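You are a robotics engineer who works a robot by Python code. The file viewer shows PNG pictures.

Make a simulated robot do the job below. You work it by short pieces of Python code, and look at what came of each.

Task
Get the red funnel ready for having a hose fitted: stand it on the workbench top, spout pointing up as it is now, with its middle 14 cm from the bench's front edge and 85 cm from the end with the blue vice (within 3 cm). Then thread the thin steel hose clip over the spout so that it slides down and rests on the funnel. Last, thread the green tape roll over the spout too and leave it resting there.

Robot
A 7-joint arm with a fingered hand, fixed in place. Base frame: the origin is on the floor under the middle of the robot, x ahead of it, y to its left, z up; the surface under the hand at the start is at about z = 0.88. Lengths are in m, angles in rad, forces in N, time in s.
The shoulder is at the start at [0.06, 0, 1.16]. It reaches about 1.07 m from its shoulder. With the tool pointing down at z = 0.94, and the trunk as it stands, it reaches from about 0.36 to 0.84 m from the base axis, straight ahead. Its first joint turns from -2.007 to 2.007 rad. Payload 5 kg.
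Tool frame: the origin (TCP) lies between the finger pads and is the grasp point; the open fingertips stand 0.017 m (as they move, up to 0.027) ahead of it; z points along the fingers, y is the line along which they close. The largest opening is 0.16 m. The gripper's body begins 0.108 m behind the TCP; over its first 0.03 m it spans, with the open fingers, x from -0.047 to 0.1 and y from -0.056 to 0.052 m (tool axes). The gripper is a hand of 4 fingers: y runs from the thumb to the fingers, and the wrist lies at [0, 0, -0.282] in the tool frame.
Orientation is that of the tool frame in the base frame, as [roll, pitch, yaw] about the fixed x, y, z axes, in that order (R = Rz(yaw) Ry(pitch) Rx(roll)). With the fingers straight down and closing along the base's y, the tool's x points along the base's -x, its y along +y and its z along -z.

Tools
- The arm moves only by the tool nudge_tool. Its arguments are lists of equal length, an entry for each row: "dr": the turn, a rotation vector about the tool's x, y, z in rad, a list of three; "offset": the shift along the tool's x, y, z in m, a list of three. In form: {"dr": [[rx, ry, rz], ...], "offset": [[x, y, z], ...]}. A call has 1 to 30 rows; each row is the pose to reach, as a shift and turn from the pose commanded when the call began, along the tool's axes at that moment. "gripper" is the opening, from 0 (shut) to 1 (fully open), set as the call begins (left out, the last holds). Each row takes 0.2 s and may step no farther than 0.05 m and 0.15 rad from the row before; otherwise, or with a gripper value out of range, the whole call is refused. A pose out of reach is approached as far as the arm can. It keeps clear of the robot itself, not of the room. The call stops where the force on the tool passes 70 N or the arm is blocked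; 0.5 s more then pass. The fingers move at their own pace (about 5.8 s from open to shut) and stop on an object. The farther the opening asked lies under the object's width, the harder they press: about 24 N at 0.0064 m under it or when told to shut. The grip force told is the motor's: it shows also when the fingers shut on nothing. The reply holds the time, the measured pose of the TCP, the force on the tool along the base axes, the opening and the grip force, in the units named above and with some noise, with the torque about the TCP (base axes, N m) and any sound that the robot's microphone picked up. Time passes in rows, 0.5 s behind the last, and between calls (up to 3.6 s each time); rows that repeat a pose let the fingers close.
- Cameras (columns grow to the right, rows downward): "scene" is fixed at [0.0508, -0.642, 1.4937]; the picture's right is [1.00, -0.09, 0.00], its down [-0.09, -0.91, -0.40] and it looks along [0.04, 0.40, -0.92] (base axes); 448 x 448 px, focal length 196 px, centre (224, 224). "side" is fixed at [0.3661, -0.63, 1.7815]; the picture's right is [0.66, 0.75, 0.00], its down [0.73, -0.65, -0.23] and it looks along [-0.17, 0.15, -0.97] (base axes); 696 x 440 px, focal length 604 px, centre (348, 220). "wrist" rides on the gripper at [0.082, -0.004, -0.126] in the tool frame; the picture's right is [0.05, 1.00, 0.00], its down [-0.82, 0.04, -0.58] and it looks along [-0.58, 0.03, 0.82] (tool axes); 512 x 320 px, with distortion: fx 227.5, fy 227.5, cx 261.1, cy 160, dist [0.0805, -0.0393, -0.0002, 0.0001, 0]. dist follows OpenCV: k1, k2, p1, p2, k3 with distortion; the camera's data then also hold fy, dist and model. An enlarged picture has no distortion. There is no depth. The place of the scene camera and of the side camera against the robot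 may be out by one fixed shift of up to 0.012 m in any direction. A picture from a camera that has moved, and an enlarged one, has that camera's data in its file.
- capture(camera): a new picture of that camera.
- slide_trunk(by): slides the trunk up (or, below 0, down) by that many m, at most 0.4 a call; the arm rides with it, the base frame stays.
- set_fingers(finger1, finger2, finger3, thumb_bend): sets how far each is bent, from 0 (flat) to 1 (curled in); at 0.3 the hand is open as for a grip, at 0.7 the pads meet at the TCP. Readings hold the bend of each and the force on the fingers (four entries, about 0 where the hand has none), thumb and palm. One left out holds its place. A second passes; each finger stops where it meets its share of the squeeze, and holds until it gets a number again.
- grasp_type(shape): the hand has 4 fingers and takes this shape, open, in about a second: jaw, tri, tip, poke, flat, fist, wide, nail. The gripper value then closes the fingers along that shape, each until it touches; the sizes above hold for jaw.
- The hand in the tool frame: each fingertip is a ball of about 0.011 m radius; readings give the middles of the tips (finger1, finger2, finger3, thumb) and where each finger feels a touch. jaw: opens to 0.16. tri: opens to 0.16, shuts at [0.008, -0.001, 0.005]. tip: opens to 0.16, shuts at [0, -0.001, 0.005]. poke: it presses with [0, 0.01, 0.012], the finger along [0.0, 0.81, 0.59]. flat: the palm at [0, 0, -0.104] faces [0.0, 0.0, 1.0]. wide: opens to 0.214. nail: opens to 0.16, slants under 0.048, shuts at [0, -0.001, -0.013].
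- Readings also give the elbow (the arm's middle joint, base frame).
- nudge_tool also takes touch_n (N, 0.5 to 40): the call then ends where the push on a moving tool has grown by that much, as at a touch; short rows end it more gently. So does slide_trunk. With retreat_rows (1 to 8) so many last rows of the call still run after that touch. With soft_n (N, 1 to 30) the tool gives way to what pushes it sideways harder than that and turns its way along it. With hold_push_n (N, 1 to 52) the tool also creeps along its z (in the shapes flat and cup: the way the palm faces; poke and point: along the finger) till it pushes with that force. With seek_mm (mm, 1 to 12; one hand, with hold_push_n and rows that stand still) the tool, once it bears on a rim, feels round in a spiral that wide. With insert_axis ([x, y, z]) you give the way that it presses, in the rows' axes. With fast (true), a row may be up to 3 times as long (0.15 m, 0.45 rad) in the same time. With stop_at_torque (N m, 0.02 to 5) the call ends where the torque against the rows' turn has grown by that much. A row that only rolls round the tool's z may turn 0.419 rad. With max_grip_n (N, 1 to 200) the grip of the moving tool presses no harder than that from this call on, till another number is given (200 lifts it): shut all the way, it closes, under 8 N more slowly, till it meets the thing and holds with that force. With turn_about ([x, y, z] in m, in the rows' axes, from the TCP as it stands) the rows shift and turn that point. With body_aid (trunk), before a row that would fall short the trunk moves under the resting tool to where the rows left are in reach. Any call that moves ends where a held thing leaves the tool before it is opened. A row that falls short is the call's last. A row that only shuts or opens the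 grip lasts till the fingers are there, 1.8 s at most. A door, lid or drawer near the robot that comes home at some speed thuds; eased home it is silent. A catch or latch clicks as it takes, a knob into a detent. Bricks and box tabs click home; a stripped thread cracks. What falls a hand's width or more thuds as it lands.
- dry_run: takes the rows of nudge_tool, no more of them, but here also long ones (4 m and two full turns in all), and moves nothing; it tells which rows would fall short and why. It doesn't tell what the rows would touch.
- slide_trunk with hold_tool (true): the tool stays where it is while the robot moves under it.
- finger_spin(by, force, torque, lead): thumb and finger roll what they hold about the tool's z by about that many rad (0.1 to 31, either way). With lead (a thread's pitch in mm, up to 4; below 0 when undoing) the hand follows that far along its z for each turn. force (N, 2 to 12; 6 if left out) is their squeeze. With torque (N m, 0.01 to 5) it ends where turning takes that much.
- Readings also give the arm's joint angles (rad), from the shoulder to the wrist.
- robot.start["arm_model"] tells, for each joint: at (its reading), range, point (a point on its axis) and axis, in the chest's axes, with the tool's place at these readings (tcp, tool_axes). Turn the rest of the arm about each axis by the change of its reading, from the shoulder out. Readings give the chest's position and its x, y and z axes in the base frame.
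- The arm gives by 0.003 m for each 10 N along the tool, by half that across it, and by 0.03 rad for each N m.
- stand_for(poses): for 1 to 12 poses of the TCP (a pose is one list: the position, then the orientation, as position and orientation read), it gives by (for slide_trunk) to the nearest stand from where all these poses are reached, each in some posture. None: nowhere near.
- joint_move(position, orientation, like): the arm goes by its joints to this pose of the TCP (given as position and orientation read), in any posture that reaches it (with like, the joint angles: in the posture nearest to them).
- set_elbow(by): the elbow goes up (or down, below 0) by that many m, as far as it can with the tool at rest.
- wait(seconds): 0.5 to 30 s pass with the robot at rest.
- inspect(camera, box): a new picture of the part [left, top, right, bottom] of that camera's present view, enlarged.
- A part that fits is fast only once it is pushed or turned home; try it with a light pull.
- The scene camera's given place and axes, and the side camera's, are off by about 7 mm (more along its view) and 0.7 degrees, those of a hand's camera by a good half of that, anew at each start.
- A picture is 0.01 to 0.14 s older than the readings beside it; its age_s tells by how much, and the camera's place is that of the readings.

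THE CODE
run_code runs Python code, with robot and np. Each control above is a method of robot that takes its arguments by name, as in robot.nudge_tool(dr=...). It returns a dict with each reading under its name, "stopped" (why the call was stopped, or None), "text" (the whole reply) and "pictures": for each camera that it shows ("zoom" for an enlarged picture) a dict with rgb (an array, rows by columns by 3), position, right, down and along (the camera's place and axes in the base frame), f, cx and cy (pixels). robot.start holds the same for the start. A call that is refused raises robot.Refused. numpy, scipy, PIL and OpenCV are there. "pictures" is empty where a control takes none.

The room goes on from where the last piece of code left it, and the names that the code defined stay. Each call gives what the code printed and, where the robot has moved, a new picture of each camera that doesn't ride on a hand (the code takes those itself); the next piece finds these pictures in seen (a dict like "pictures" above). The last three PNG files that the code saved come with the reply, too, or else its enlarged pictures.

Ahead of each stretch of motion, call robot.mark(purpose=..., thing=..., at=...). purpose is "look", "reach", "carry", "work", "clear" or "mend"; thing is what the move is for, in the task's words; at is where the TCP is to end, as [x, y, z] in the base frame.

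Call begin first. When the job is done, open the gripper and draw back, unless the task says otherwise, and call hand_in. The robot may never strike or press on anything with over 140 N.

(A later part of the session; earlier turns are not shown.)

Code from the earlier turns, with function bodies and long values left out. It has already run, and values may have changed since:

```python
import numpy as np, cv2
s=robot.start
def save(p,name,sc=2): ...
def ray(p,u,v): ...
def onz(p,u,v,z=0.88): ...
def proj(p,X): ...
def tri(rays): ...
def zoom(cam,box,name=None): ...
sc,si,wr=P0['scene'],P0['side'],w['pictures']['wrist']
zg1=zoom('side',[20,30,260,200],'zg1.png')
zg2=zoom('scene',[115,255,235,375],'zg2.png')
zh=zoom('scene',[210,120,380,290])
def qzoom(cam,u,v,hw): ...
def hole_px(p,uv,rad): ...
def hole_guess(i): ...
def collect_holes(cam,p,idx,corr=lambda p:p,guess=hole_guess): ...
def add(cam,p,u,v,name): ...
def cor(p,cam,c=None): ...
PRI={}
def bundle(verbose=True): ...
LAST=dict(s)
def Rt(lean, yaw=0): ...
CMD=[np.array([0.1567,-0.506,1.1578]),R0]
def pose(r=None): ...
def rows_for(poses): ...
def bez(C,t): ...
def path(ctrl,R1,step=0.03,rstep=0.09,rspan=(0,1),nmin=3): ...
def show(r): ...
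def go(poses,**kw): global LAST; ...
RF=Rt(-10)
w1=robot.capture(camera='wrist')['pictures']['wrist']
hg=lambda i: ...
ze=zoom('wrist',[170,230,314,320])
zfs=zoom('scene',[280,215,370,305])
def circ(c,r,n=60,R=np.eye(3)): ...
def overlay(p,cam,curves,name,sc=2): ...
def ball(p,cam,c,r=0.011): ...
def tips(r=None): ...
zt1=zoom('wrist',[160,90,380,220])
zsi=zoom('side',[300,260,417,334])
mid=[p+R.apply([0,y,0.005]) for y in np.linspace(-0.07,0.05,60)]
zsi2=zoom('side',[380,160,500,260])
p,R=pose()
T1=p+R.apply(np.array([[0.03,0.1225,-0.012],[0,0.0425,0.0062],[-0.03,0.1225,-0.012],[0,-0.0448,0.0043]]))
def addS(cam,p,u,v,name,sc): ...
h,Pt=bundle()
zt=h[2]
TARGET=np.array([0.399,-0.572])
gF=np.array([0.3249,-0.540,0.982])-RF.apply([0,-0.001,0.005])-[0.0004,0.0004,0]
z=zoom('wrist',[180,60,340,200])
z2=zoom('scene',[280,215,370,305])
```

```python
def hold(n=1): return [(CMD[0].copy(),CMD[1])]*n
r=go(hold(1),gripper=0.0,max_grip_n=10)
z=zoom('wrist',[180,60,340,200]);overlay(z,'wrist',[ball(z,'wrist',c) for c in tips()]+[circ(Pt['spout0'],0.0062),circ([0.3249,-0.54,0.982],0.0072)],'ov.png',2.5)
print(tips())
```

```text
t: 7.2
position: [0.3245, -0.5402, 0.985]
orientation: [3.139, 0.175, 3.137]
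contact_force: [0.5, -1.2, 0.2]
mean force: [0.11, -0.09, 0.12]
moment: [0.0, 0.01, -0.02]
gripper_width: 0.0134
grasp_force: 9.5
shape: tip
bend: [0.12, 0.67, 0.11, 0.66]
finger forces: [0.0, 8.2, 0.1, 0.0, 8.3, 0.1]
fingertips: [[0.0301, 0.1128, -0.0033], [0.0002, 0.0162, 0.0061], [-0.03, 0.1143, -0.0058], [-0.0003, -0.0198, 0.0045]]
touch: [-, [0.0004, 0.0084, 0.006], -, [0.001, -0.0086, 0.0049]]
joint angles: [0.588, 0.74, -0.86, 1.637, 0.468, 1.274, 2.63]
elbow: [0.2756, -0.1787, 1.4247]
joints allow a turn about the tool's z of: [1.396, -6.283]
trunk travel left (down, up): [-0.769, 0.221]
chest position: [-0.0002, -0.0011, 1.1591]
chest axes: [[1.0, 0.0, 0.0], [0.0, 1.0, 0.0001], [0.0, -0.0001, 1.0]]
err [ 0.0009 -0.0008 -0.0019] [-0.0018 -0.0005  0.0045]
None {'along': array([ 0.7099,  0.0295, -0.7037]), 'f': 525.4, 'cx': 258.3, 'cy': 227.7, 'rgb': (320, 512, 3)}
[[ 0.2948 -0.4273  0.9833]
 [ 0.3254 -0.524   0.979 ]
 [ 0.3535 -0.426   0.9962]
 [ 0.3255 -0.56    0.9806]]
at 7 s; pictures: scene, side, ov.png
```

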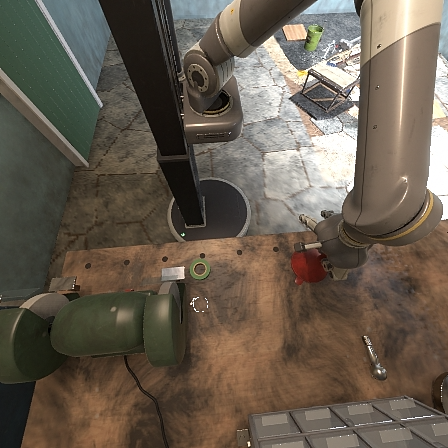

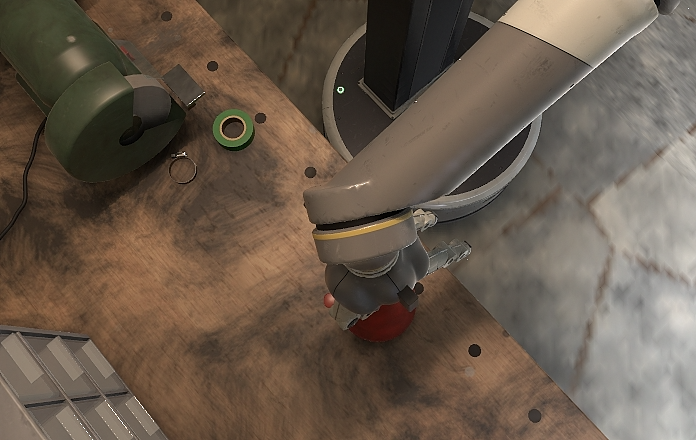

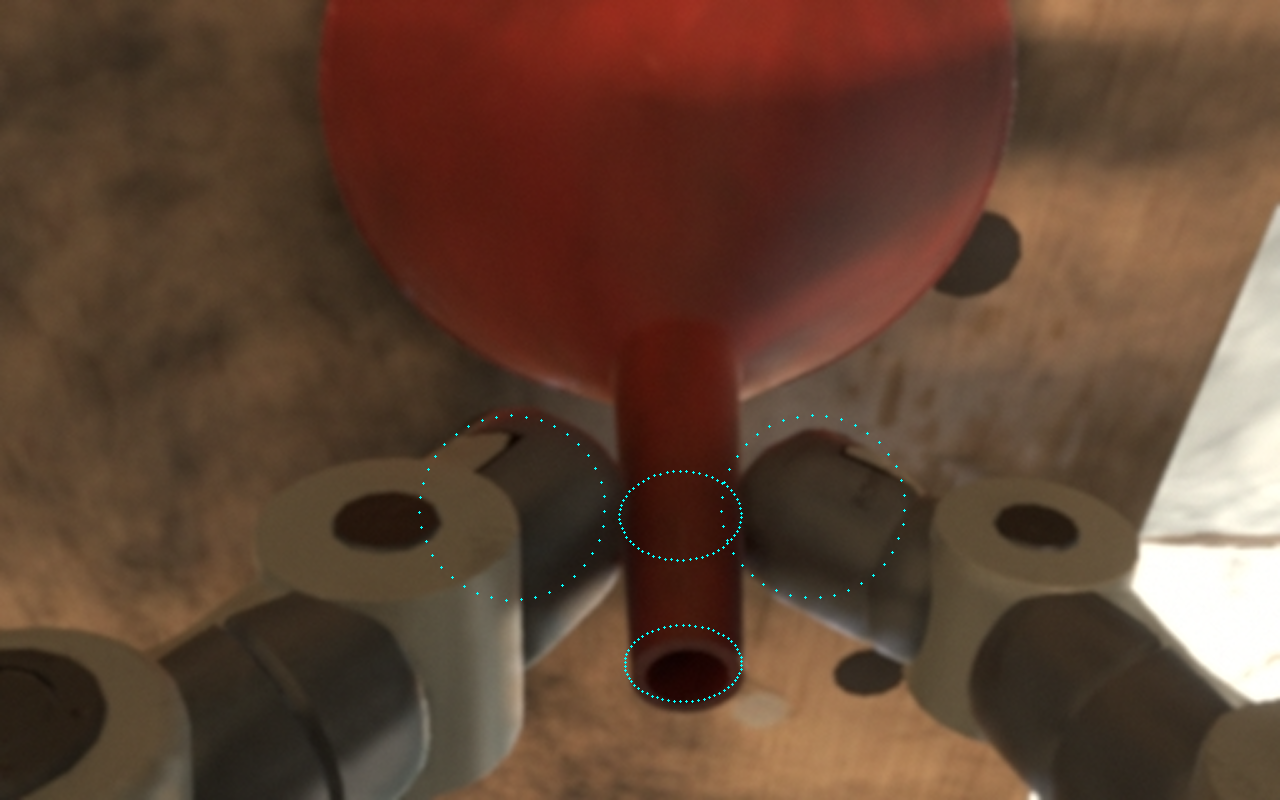

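```python
pg=CMD[0].copy()
dF=np.r_[TARGET-[0.3255,-0.541],0]
pF=pg+dF
robot.mark(purpose='carry',thing='red funnel',at=pF.tolist())
r=go(path([pg+[0,0,0.04],pF+[0,0,0.04],pF+[0,0,0.006]],RF,step=0.015))
z=zoom('wrist',[180,60,340,200]);save(z,'a.png',2.5)
z2=zoom('scene',[290,220,390,320]);overlay(z2,'scene',[circ([*TARGET,0.889],0.0585)],'ov2.png',2)
```

```text
t: 9.5
position: [0.399, -0.5699, 0.9941]
orientation: [3.139, 0.175, 3.135]
contact_force: [0.7, -0.3, -0.3]
moment: [0.01, -0.01, 0.04]
gripper_width: 0.013
grasp_force: 9.7
shape: tip
bend: [0.24, 0.67, 0.27, 0.67]
finger forces: [0.0, 8.3, 0.0, 0.0, 8.4, 0.0]
fingertips: [[0.0304, 0.0978, 0.0031], [0.0002, 0.0162, 0.0061], [-0.0296, 0.0942, 0.005], [-0.0001, -0.0174, 0.0044]]
touch: [-, [-0.0006, 0.008, 0.0062], -, [0.0001, -0.0089, 0.0036]]
joint angles: [0.588, 0.859, -0.843, 1.395, 0.45, 1.391, 2.742]
elbow: [0.2989, -0.1982, 1.3922]
joints allow a turn about the tool's z of: [1.222, -6.283]
trunk travel left (down, up): [-0.769, 0.221]
chest position: [-0.0003, -0.001, 1.1591]
chest axes: [[1.0, 0.0, 0.0], [0.0, 1.0, 0.0001], [0.0, -0.0001, 1.0]]
err [0.0019 0.0005 0.0012] [-0.0014 -0.0005  0.0065]
None {'along': array([ 0.7095,  0.0283, -0.7042]), 'f': 525.4, 'cx': 258.3, 'cy': 227.7, 'rgb': (320, 512, 3)}
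None {'along': array([ 0.0376,  0.3993, -0.9161]), 'f': 875.9, 'cx': -295.7, 'cy': 17.9, 'rgb': (448, 448, 3)}
at 10 s; pictures: scene, side, a.png, ov2.png
```

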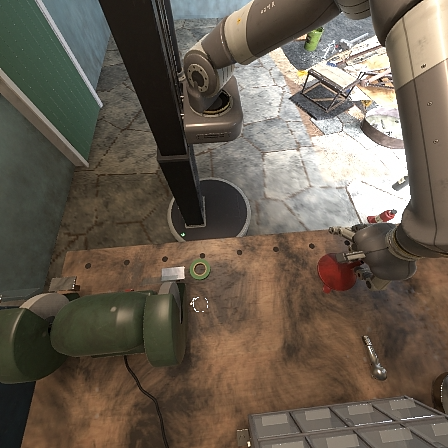

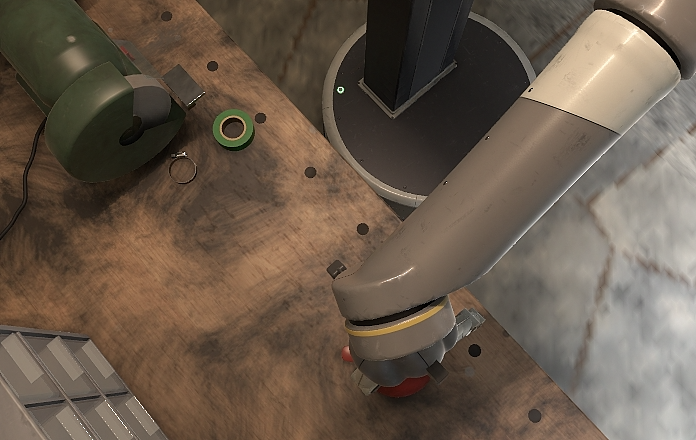

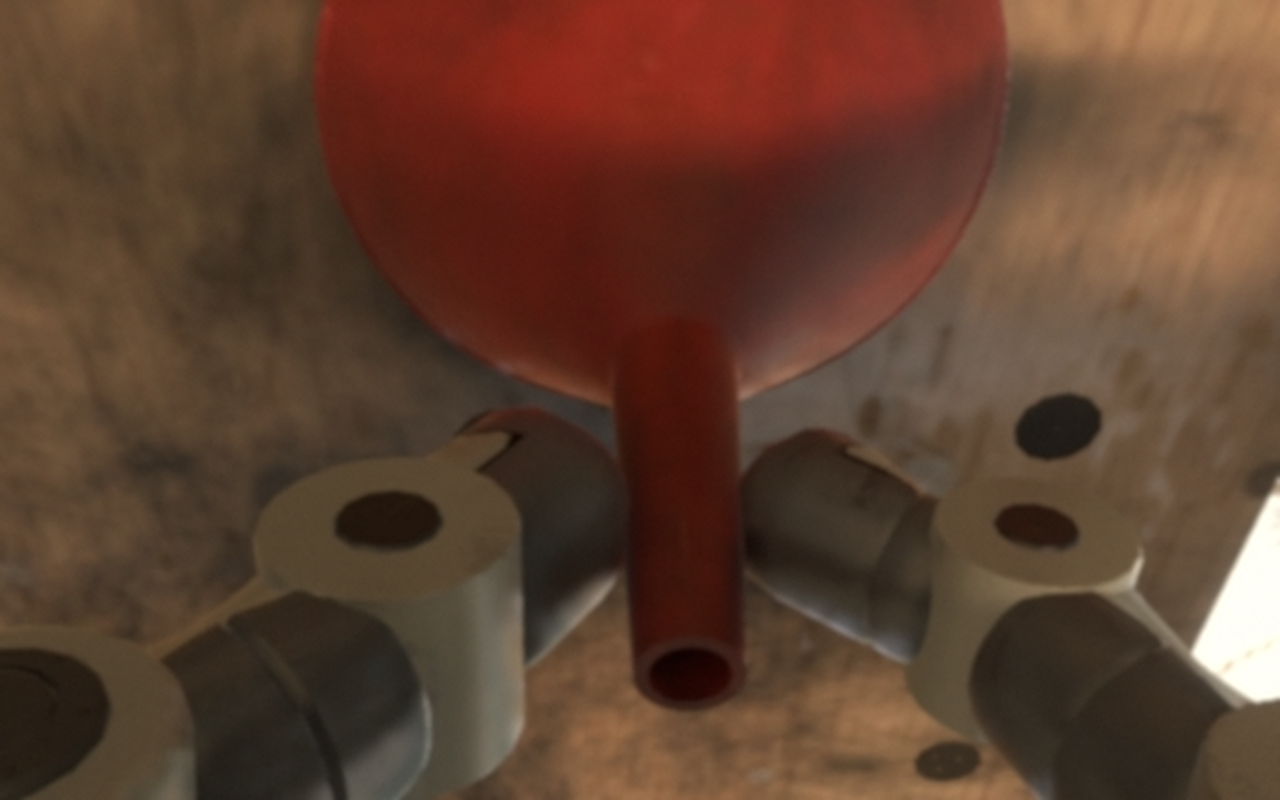

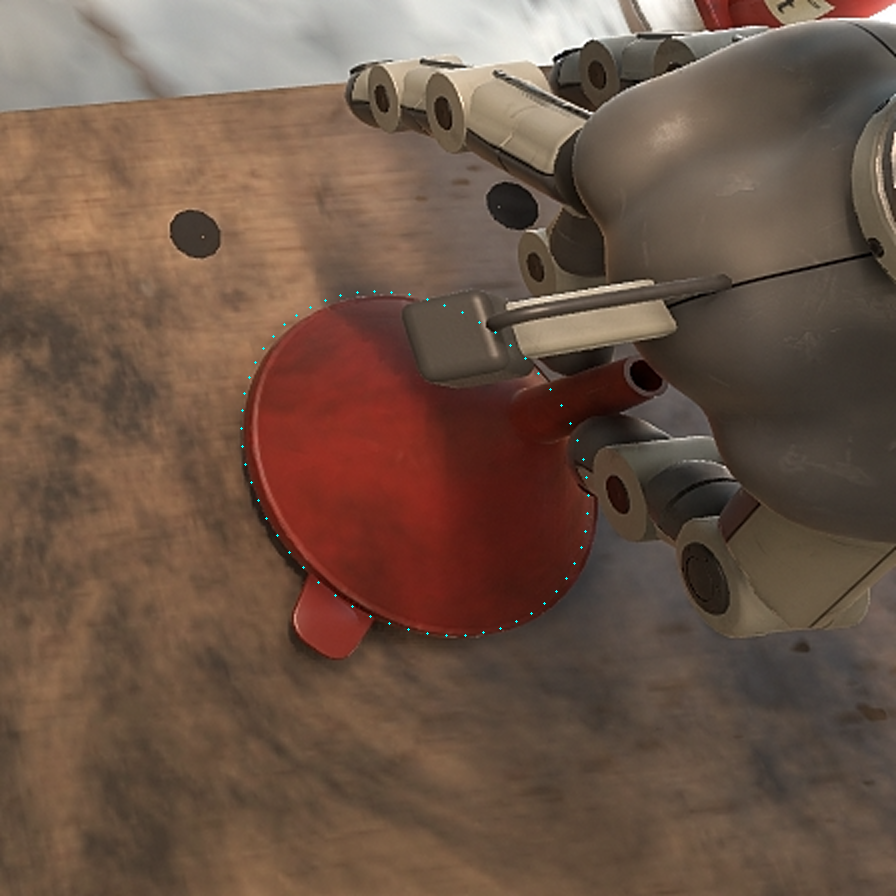

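```python
p0=CMD[0].copy()
r=go([(p0+[-0.0003*k,0,-d],RF) for k,d in enumerate((0.004,0.007,0.009,0.010))],touch_n=3)
```

```text
t: 11.0
position: [0.3963, -0.5699, 0.9857]
orientation: [3.139, 0.175, 3.137]
contact_force: [0.6, 0.3, 1.7]
moment: [0.0, 0.01, 0.03]
gripper_width: 0.013
grasp_force: 10.6
shape: tip
bend: [0.24, 0.68, 0.27, 0.67]
finger forces: [0.1, 9.1, 0.0, 0.0, 9.1, 0.0]
fingertips: [[0.0304, 0.0978, 0.0031], [0.0002, 0.0162, 0.0061], [-0.0296, 0.0942, 0.005], [-0.0001, -0.0174, 0.0044]]
touch: [-, [0.0, 0.0078, 0.006], -, [0.0, -0.0079, 0.0043]]
joint angles: [0.592, 0.867, -0.84, 1.401, 0.466, 1.375, 2.735]
elbow: [0.3047, -0.2021, 1.389]
joints allow a turn about the tool's z of: [1.222, -6.283]
trunk travel left (down, up): [-0.768, 0.222]
chest position: [-0.0003, -0.001, 1.1591]
chest axes: [[1.0, 0.0, 0.0], [0.0, 1.0, 0.0001], [0.0, -0.0001, 1.0]]
stopped in row 4: the force on the tool changed by as much as was asked; the commanded pose now lies on the row's line, as far along as the tool got
err [0. 0. 0.] [0. 0. 0.]
at 11 s; pictures: scene, side
```

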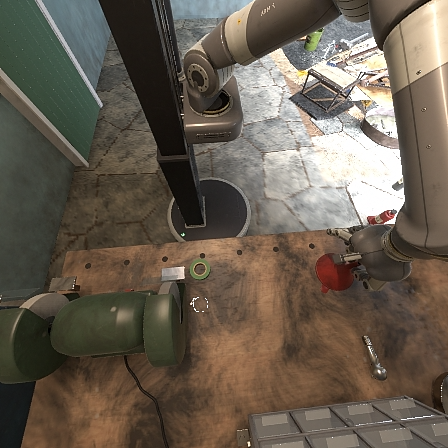

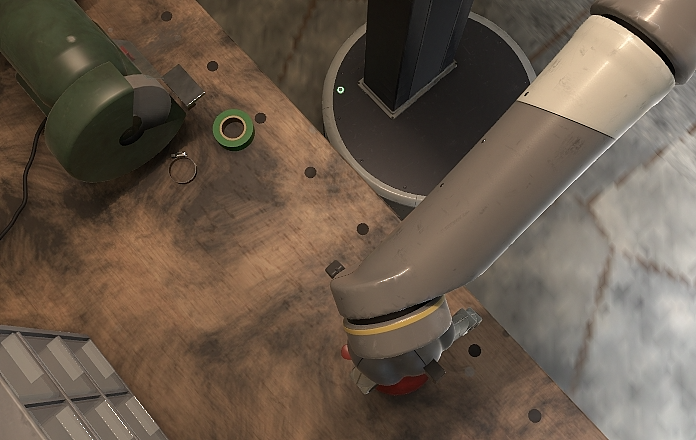

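```python
CMD[1]=RF
robot.mark(purpose='clear',thing='red funnel',at=(CMD[0]+[-0.02,0,0.07]).tolist())
r=go(hold(1),gripper=0.38)
za=zoom('side',[310,245,490,410]);save(za,'a.png',2)
zb=zoom('scene',[310,195,430,315]);save(zb,'b.png',2)
zcl=zoom('side',[140,100,280,190]);save(zcl,'c.png',2)
```

```text
t: 12.7
position: [0.3964, -0.57, 0.9853]
orientation: [3.139, 0.175, 3.137]
contact_force: [-0.2, -0.4, 0.4]
mean force: [0.04, -0.1, 0.56]
moment: [0.02, 0.0, -0.03]
gripper_width: 0.0594
grasp_force: 0.0
shape: tip
bend: [0.03, 0.55, 0.02, 0.55]
finger forces: [0.1, 0.0, 0.0, 0.0, 0.0, 0.0]
fingertips: [[0.0292, 0.1219, -0.0135], [-0.0004, 0.0398, 0.0065], [-0.0295, 0.1241, -0.0145], [0.0005, -0.0415, 0.0044]]
joint angles: [0.592, 0.869, -0.84, 1.401, 0.466, 1.374, 2.735]
elbow: [0.3047, -0.2021, 1.389]
joints allow a turn about the tool's z of: [1.222, -6.283]
trunk travel left (down, up): [-0.768, 0.222]
chest position: [-0.0002, -0.0011, 1.1591]
chest axes: [[1.0, 0.0, -0.0001], [0.0, 1.0, 0.0001], [0.0001, -0.0001, 1.0]]
err [ 0.0001 -0.0001 -0.0004] [-0.0018 -0.0005  0.0045]
None {'along': array([-0.1698,  0.1501, -0.974 ]), 'f': 1611.9, 'cx': 209.3, 'cy': -66.7, 'rgb': (440, 696, 3)}
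None {'along': array([ 0.0376,  0.3993, -0.9161]), 'f': 729.9, 'cx': -321.1, 'cy': 108.3, 'rgb': (448, 448, 3)}
None {'along': array([-0.1698,  0.1501, -0.974 ]), 'f': 2955.1, 'cx': 1022.7, 'cy': 586.7, 'rgb': (440, 696, 3)}
at 13 s; pictures: scene, side, a.png, b.png, c.png
```

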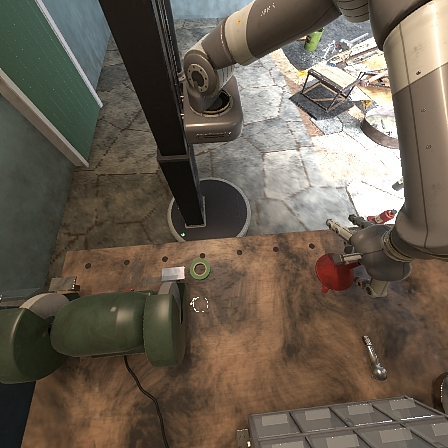

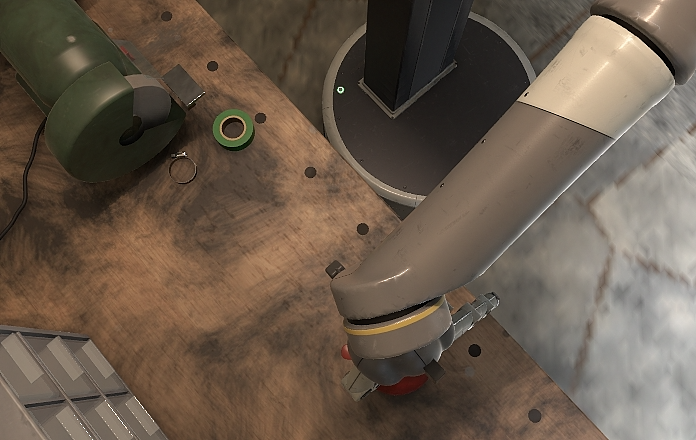

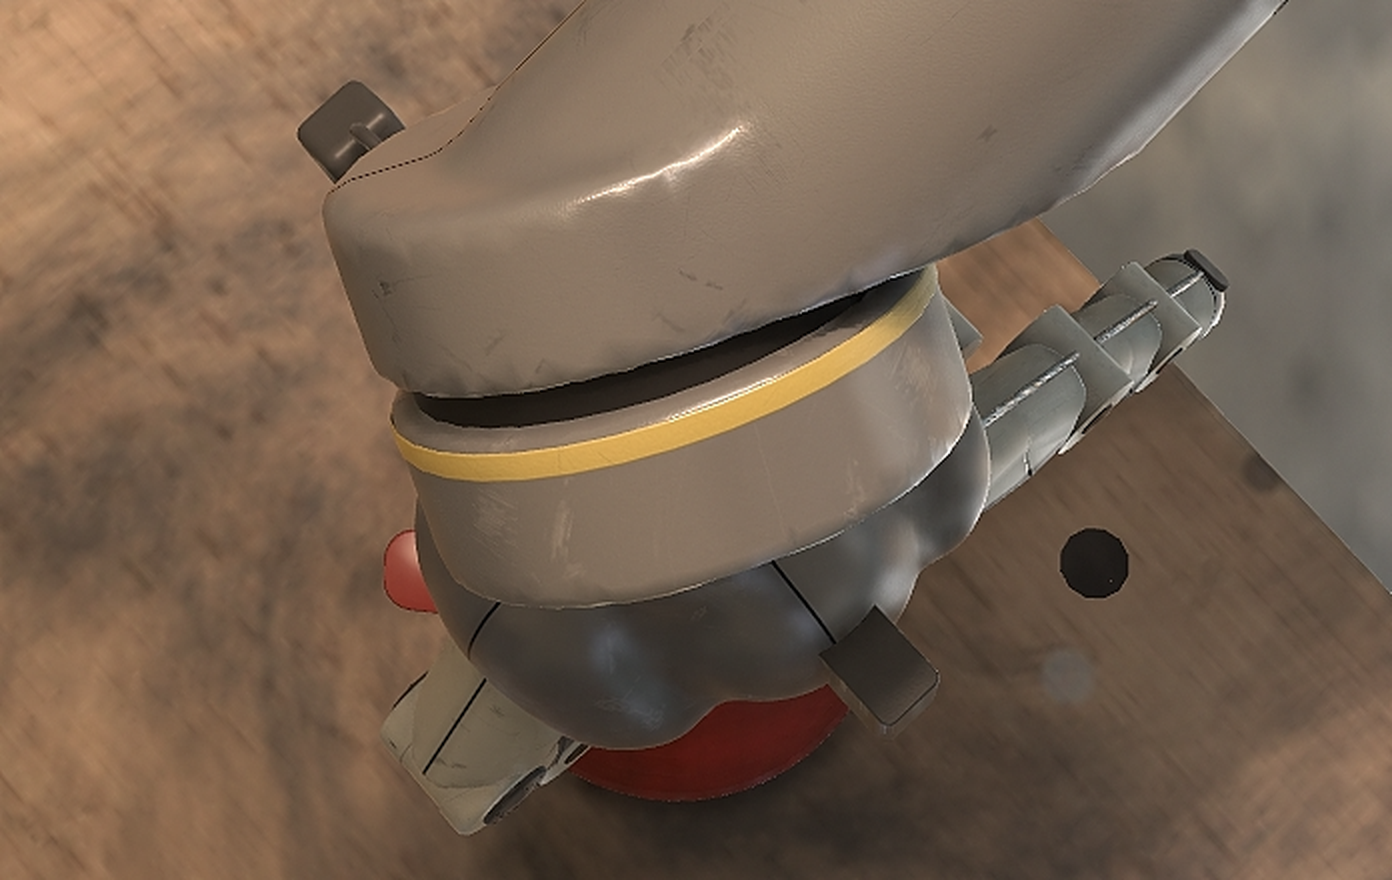

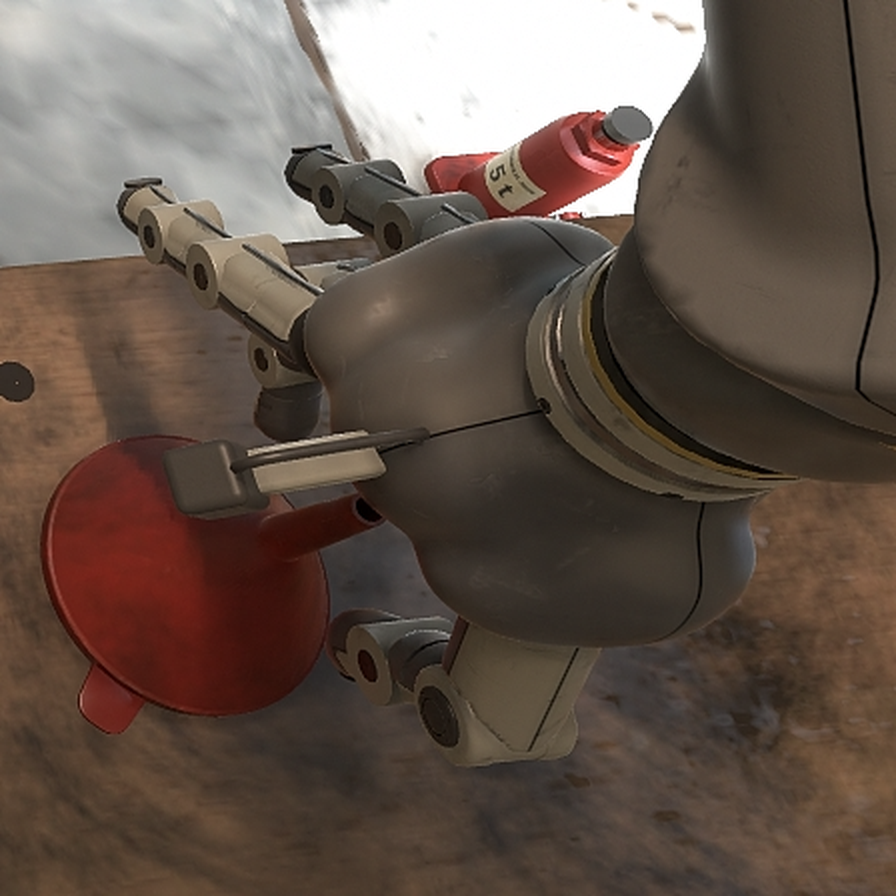

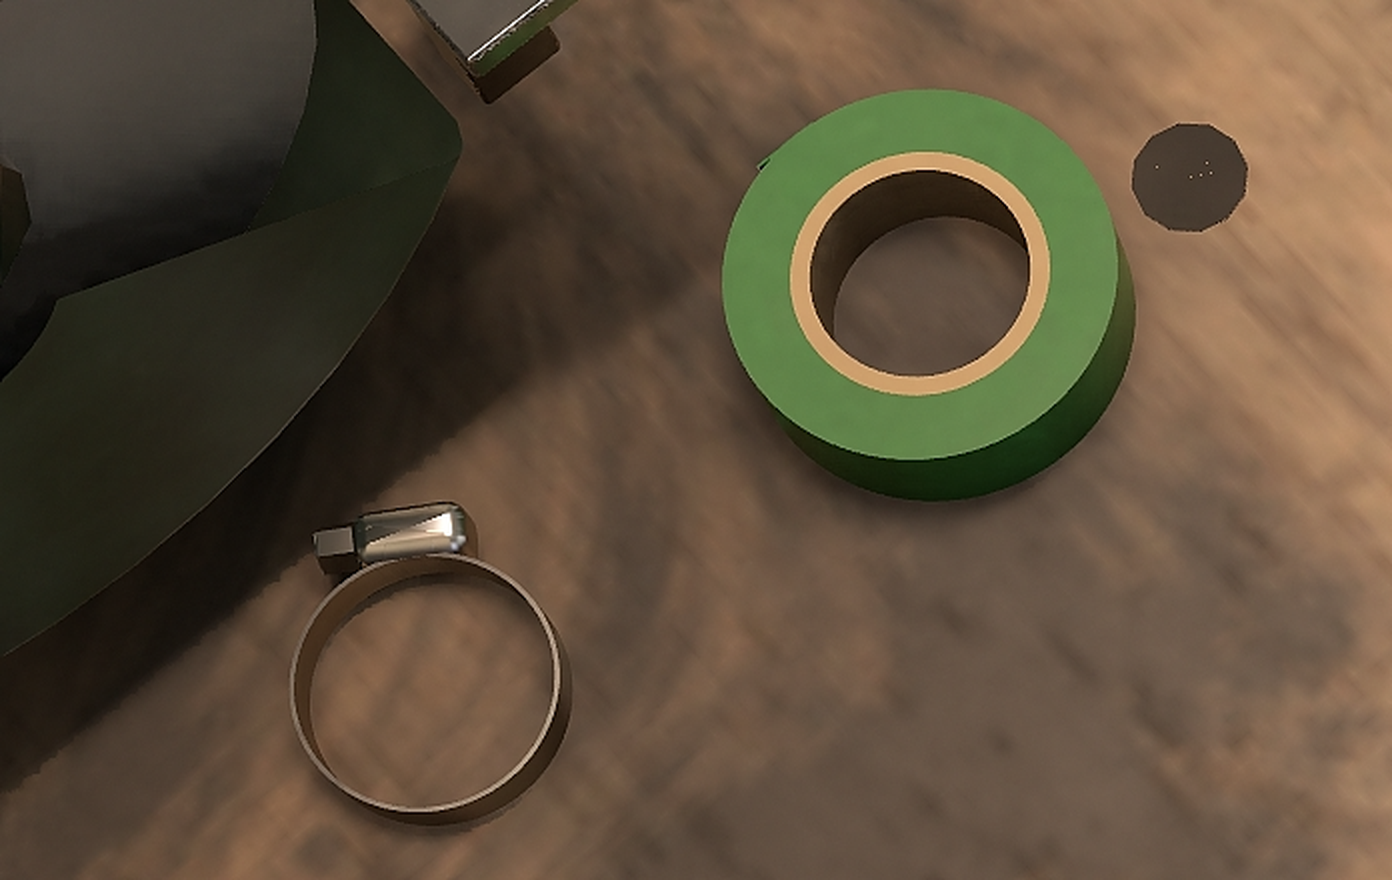

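```python
def rayS(p,cam,u,v,sc=2): return ray(cor(p,cam),(u+.5)/sc-.5,(v+.5)/sc-.5)
def onzS(p,cam,u,v,z,sc=2): return onz(cor(p,cam),(u+.5)/sc-.5,(v+.5)/sc-.5,z)
def toolray(ry,rd):
    p,R=pose(rd);return R.inv().apply(ry[0]-p),R.inv().apply(ry[1])
for a,b in [((938,672),(790,225)),((888,730),(811,262))]:
    print('box',tri([toolray(rayS(za,'side',*a),LAST),toolray(rayS(zh,'scene',*b),s)]))
for a,b,c in [((353,82),(166,452),(66,313)),((299,132),(180,512),(70,370))]:
    print('cam',tri([toolray(rayS(za,'side',*a),LAST),toolray(rayS(zb,'scene',*b),LAST),toolray(rayS(zh,'scene',*c),s)]))
C=Pt['clip0'];T=Pt['tape0']
overlay(zcl,'side',[circ(C,0.0215),circ([*C[:2],0.8795],0.0215),circ(T,0.0315),circ(T,0.0175),circ([*T[:2],0.8795],0.0315)],'a.png',2)
for uv in [(316,533),(322,560),(460,505),(466,545),(410,530)]:
    X=onzS(zcl,'side',*uv,0.887);print(X,np.degrees(np.arctan2(*(X-C)[1::-1])),np.linalg.norm((X-C)[:2]))
# guard outline: points on the plane x=const
def onx(p,cam,u,v,x):
    o,d=rayS(p,cam,u,v);return o+d*(x-o[0])/d[0]
print('hub',tri([rayS(zg1,'side',593,592),rayS(zg2,'scene',495,516)]),tri([rayS(zg1,'side',658,499),rayS(zg2,'scene',485,412)]),tri([rayS(zg1,'side',719,521),rayS(zg2,'scene',503,385)]))
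for uv in [(322,705),(380,540),(560,365),(663,320),(925,460),(800,610),(600,745),(450,788),(350,760)]:
    print(onx(zg1,'side',*uv,-0.052))
```

```text
box (array([-0.0634,  0.0065, -0.1579]), [np.float64(0.0006753804890985018), np.float64(0.0006753804890985037)])
box (array([-0.0639, -0.0064, -0.159 ]), [np.float64(0.0023681685276843467), np.float64(0.0023681685276843545)])
cam (array([ 0.1024,  0.0023, -0.1506]), [np.float64(0.0011545629401755837), np.float64(0.0005808223234184246), np.float64(0.0010681887781241286)])
cam (array([ 0.1027, -0.0129, -0.1496]), [np.float64(0.0014552066370833458), np.float64(0.0012826778086523127), np.float64(0.0017160403825802447)])
[-0.0545 -0.6253  0.887 ] 174.9525695743086 0.032078385795032915
[-0.0503 -0.6274  0.887 ] 178.4759573373211 0.02779584934101296
[-0.0429 -0.6055  0.887 ] 131.9683271054618 0.030433462829614788
[-0.037  -0.6089  0.887 ] 127.10056929721273 0.024034333914614556
[-0.0449 -0.6139  0.887 ] 147.68612103351916 0.026488408874173752
hub (array([-0.0559, -0.6677,  1.0065]), [np.float64(0.00012732502350069303), np.float64(0.0001273250235008427)]) (array([-0.055 , -0.639 ,  1.0248]), [np.float64(0.0004150176101488631), np.float64(0.00041501761014880843)]) (array([-0.055 , -0.6313,  0.9964]), [np.float64(0.00032355362791032304), np.float64(0.000323553627910376)])
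[-0.052  -0.7317  1.0521]
[-0.052  -0.6923  1.0932]
[-0.052  -0.6351  1.1045]
[-0.052  -0.6103  1.093 ]
[-0.052  -0.5779  0.9567]
[-0.052  -0.6312  0.9332]
[-0.052  -0.6966  0.9453]
[-0.052  -0.7305  0.9797]
[-0.052  -0.7391  1.0233]
at 13 s; pictures: a.png
```

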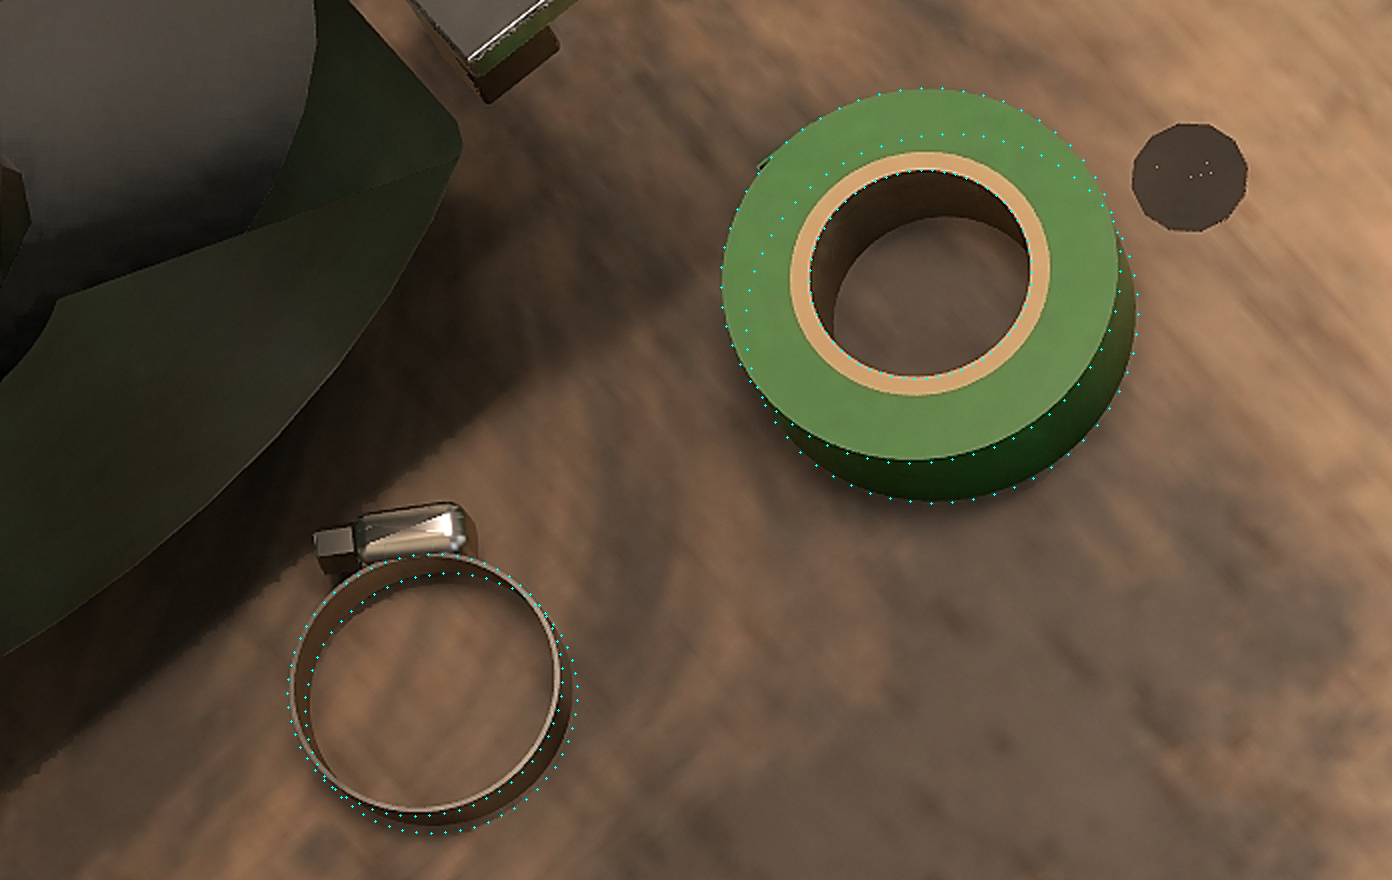

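```python
HP=np.array([[0.105,0.004,-0.15],[0.105,-0.014,-0.15],[0.1,0.006,-0.136],[0.1,-0.014,-0.136],[0.09,0.006,-0.118],[0.09,-0.014,-0.118],
 [0.05,0.052,-0.105],[0.05,-0.056,-0.105],[-0.05,0.052,-0.105],[-0.05,-0.056,-0.105],[0.05,0.052,-0.167],[0.05,-0.056,-0.167],
 [0.043,0.125,-0.005],[0.043,0.08,-0.05],[0.018,-0.085,-0.04],[0.014,-0.055,0.0],[0.014,0.055,0.0],[-0.066,0,-0.16],[0.06,0,-0.28]])
BOXES=[([-0.5,-0.74,0.93],[-0.052,-0.562,1.11]),([-0.112,-0.567,0.96],[-0.0505,-0.532,0.985]),([-0.13,-0.59,1.085],[-0.045,-0.571,1.108])]
def clear(poses):
    m=9
    for p,R in poses:
        X=p+R.apply(HP)
        for lo,hi in BOXES:
            m=min(m,np.linalg.norm(np.maximum(0,np.maximum(lo-X,X-hi)),axis=1).min())
    return m
RC=Rt(30,-15)
CL=np.array([-0.0229,-0.6279,0.892])
gC=CL-RC.apply([0,-0.0005,0.005])
preC=gC-RC.apply([0,0,0.04])
p0=CMD[0].copy()
ps=path([p0+[-0.05,0,0.09],preC-RC.apply([0,0,0.13]),preC],RC,step=0.035,rspan=(0.1,0.85))
print(len(ps),clear(ps),clear([(gC,RC)]),gC,preC)
print(robot.dry_run(**rows_for(ps+[(gC,RC)]))['text'])
for yaw in(-15,0,15,30,45,60,75):
    Rr=Rt(30,yaw)
    print(yaw,robot.dry_run(**rows_for([(preC,RC),(gC,RC),(np.array([0.397,-0.571,1.04]),Rr),(np.array([0.397,-0.571,0.95]),Rr)]))['text'][:150])
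print(np.array([p for p,R in ps]))
```

```text
17 0.02501646488108734 0.009723913871490943 [-0.0204 -0.6281  0.8963] [-0.001  -0.6332  0.931 ]
every row is in reach
fingertips at the last pose, as now bent (base frame): [[-0.007, -0.505, 0.922], [-0.012, -0.589, 0.89], [0.044, -0.517, 0.892], [-0.033, -0.668, 0.892]]
-15 every row is in reach
fingertips at the last pose, as now bent (base frame): [[0.41, -0.448, 0.975], [0.405, -0.532, 0.944], [0.461, -0.46, 0.946], [0
0 every row is in reach
fingertips at the last pose, as now bent (base frame): [[0.378, -0.449, 0.975], [0.394, -0.531, 0.944], [0.43, -0.447, 0.946], [
15 every row is in reach
fingertips at the last pose, as now bent (base frame): [[0.347, -0.459, 0.975], [0.384, -0.534, 0.944], [0.397, -0.443, 0.946], 
30 every row is in reach
fingertips at the last pose, as now bent (base frame): [[0.32, -0.475, 0.975], [0.375, -0.538, 0.944], [0.364, -0.447, 0.946], [
45 every row is in reach
fingertips at the last pose, as now bent (base frame): [[0.297, -0.499, 0.975], [0.367, -0.545, 0.944], [0.333, -0.46, 0.946], [
60 every row is in reach
fingertips at the last pose, as now bent (base frame): [[0.282, -0.527, 0.975], [0.361, -0.554, 0.944], [0.307, -0.481, 0.946], 
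75 every row is in reach
fingertips at the last pose, as now bent (base frame): [[0.275, -0.559, 0.975], [0.358, -0.564, 0.944], [0.286, -0.507, 0.946], 
[[ 0.3942 -0.5699  0.9893]
 [ 0.3864 -0.5706  0.999 ]
 [ 0.3704 -0.5728  1.012 ]
 [ 0.3446 -0.5776  1.0244]
 [ 0.311  -0.5845  1.0332]
 [ 0.2767 -0.5919  1.0371]
 [ 0.2422 -0.5994  1.0375]
 [ 0.2077 -0.6068  1.0349]
 [ 0.1735 -0.6139  1.0296]
 [ 0.1397 -0.6205  1.0217]
 [ 0.1066 -0.6264  1.0108]
 [ 0.0746 -0.6313  0.9967]
 [ 0.0443 -0.6346  0.9787]
 [ 0.0219 -0.6356  0.9603]
 [ 0.0081 -0.6349  0.9448]
 [ 0.001  -0.6337  0.9345]
 [-0.001  -0.6332  0.931 ]]
at 13 s; pictures: scene, side
```

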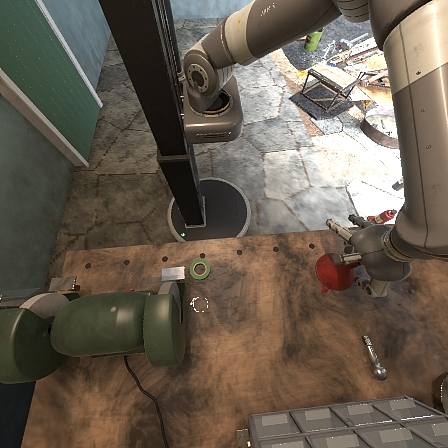

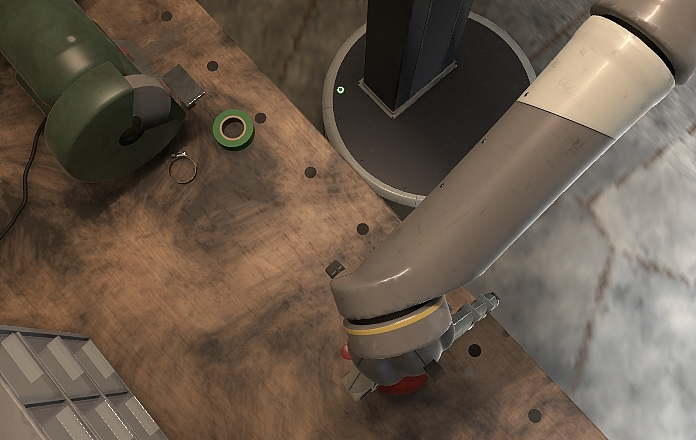

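```python
RC=Rt(30.5,-15)
gC=CL-RC.apply([0,-0.0005,0.005])
preC=gC-RC.apply([0,0,0.04])
ps=path([p0+[-0.035,0,0.10],preC-RC.apply([0,0,0.13]),preC],RC,step=0.034,rspan=(0.1,0.85))
robot.mark(purpose='reach',thing='thin steel hose clip',at=gC.tolist())
r=go(ps)
w2=robot.capture(camera='wrist')['pictures']['wrist']; save(w2,'w.png',2.5)
zc2=zoom('wrist',[170,60,350,200]);overlay(zc2,'wrist',[ball(zc2,'wrist',c) for c in tips()]+[circ([*CL[:2],0.8885],0.0208)],'ov.png',2.5)
zf2=zoom('side',[320,300,460,420]);overlay(zf2,'side',[circ([*TARGET,0.883],0.0585),circ([*TARGET,1.005],0.0062)],'ov2.png',2)
print(tips())
```

```text
t: 16.7
position: [-0.0019, -0.6347, 0.9288]
orientation: [3.137, -0.533, 2.884]
contact_force: [-0.1, 1.2, -0.3]
moment: [-0.03, 0.0, -0.02]
gripper_width: 0.0596
grasp_force: 0.0
shape: tip
bend: [0.02, 0.55, 0.02, 0.55]
finger forces: [0.0, 0.0, 0.0, 0.1, 0.1, 0.0]
fingertips: [[0.0296, 0.1255, -0.0142], [0.0002, 0.0411, 0.0062], [-0.0299, 0.1239, -0.0149], [0.0, -0.0435, 0.0041]]
joint angles: [0.915, 1.196, -1.049, 1.267, 0.049, 1.429, 2.779]
elbow: [0.2582, -0.3099, 1.2823]
joints allow a turn about the tool's z of: [0.873, -6.283]
trunk travel left (down, up): [-0.768, 0.222]
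chest position: [0.0001, -0.0005, 1.1605]
chest axes: [[1.0, 0.0, 0.0001], [0.0, 1.0, 0.0002], [-0.0001, -0.0002, 1.0]]
err [-0.0012 -0.0014 -0.002 ] [-0.0025  0.0007 -0.0036]
None {'along': array([ 0.0858,  0.0117, -0.9963]), 'f': 525.4, 'cx': 258.4, 'cy': 227.7, 'rgb': (320, 512, 3)}
None {'along': array([-0.1698,  0.1501, -0.974 ]), 'f': 2216.3, 'cx': 194.0, 'cy': -293.3, 'rgb': (440, 696, 3)}
[[ 0.0127 -0.5088  0.9566]
 [ 0.0055 -0.5941  0.9237]
 [ 0.0621 -0.5235  0.9269]
 [-0.0151 -0.6762  0.9251]]
at 17 s; pictures: scene, side, w.png, ov.png, ov2.png
```

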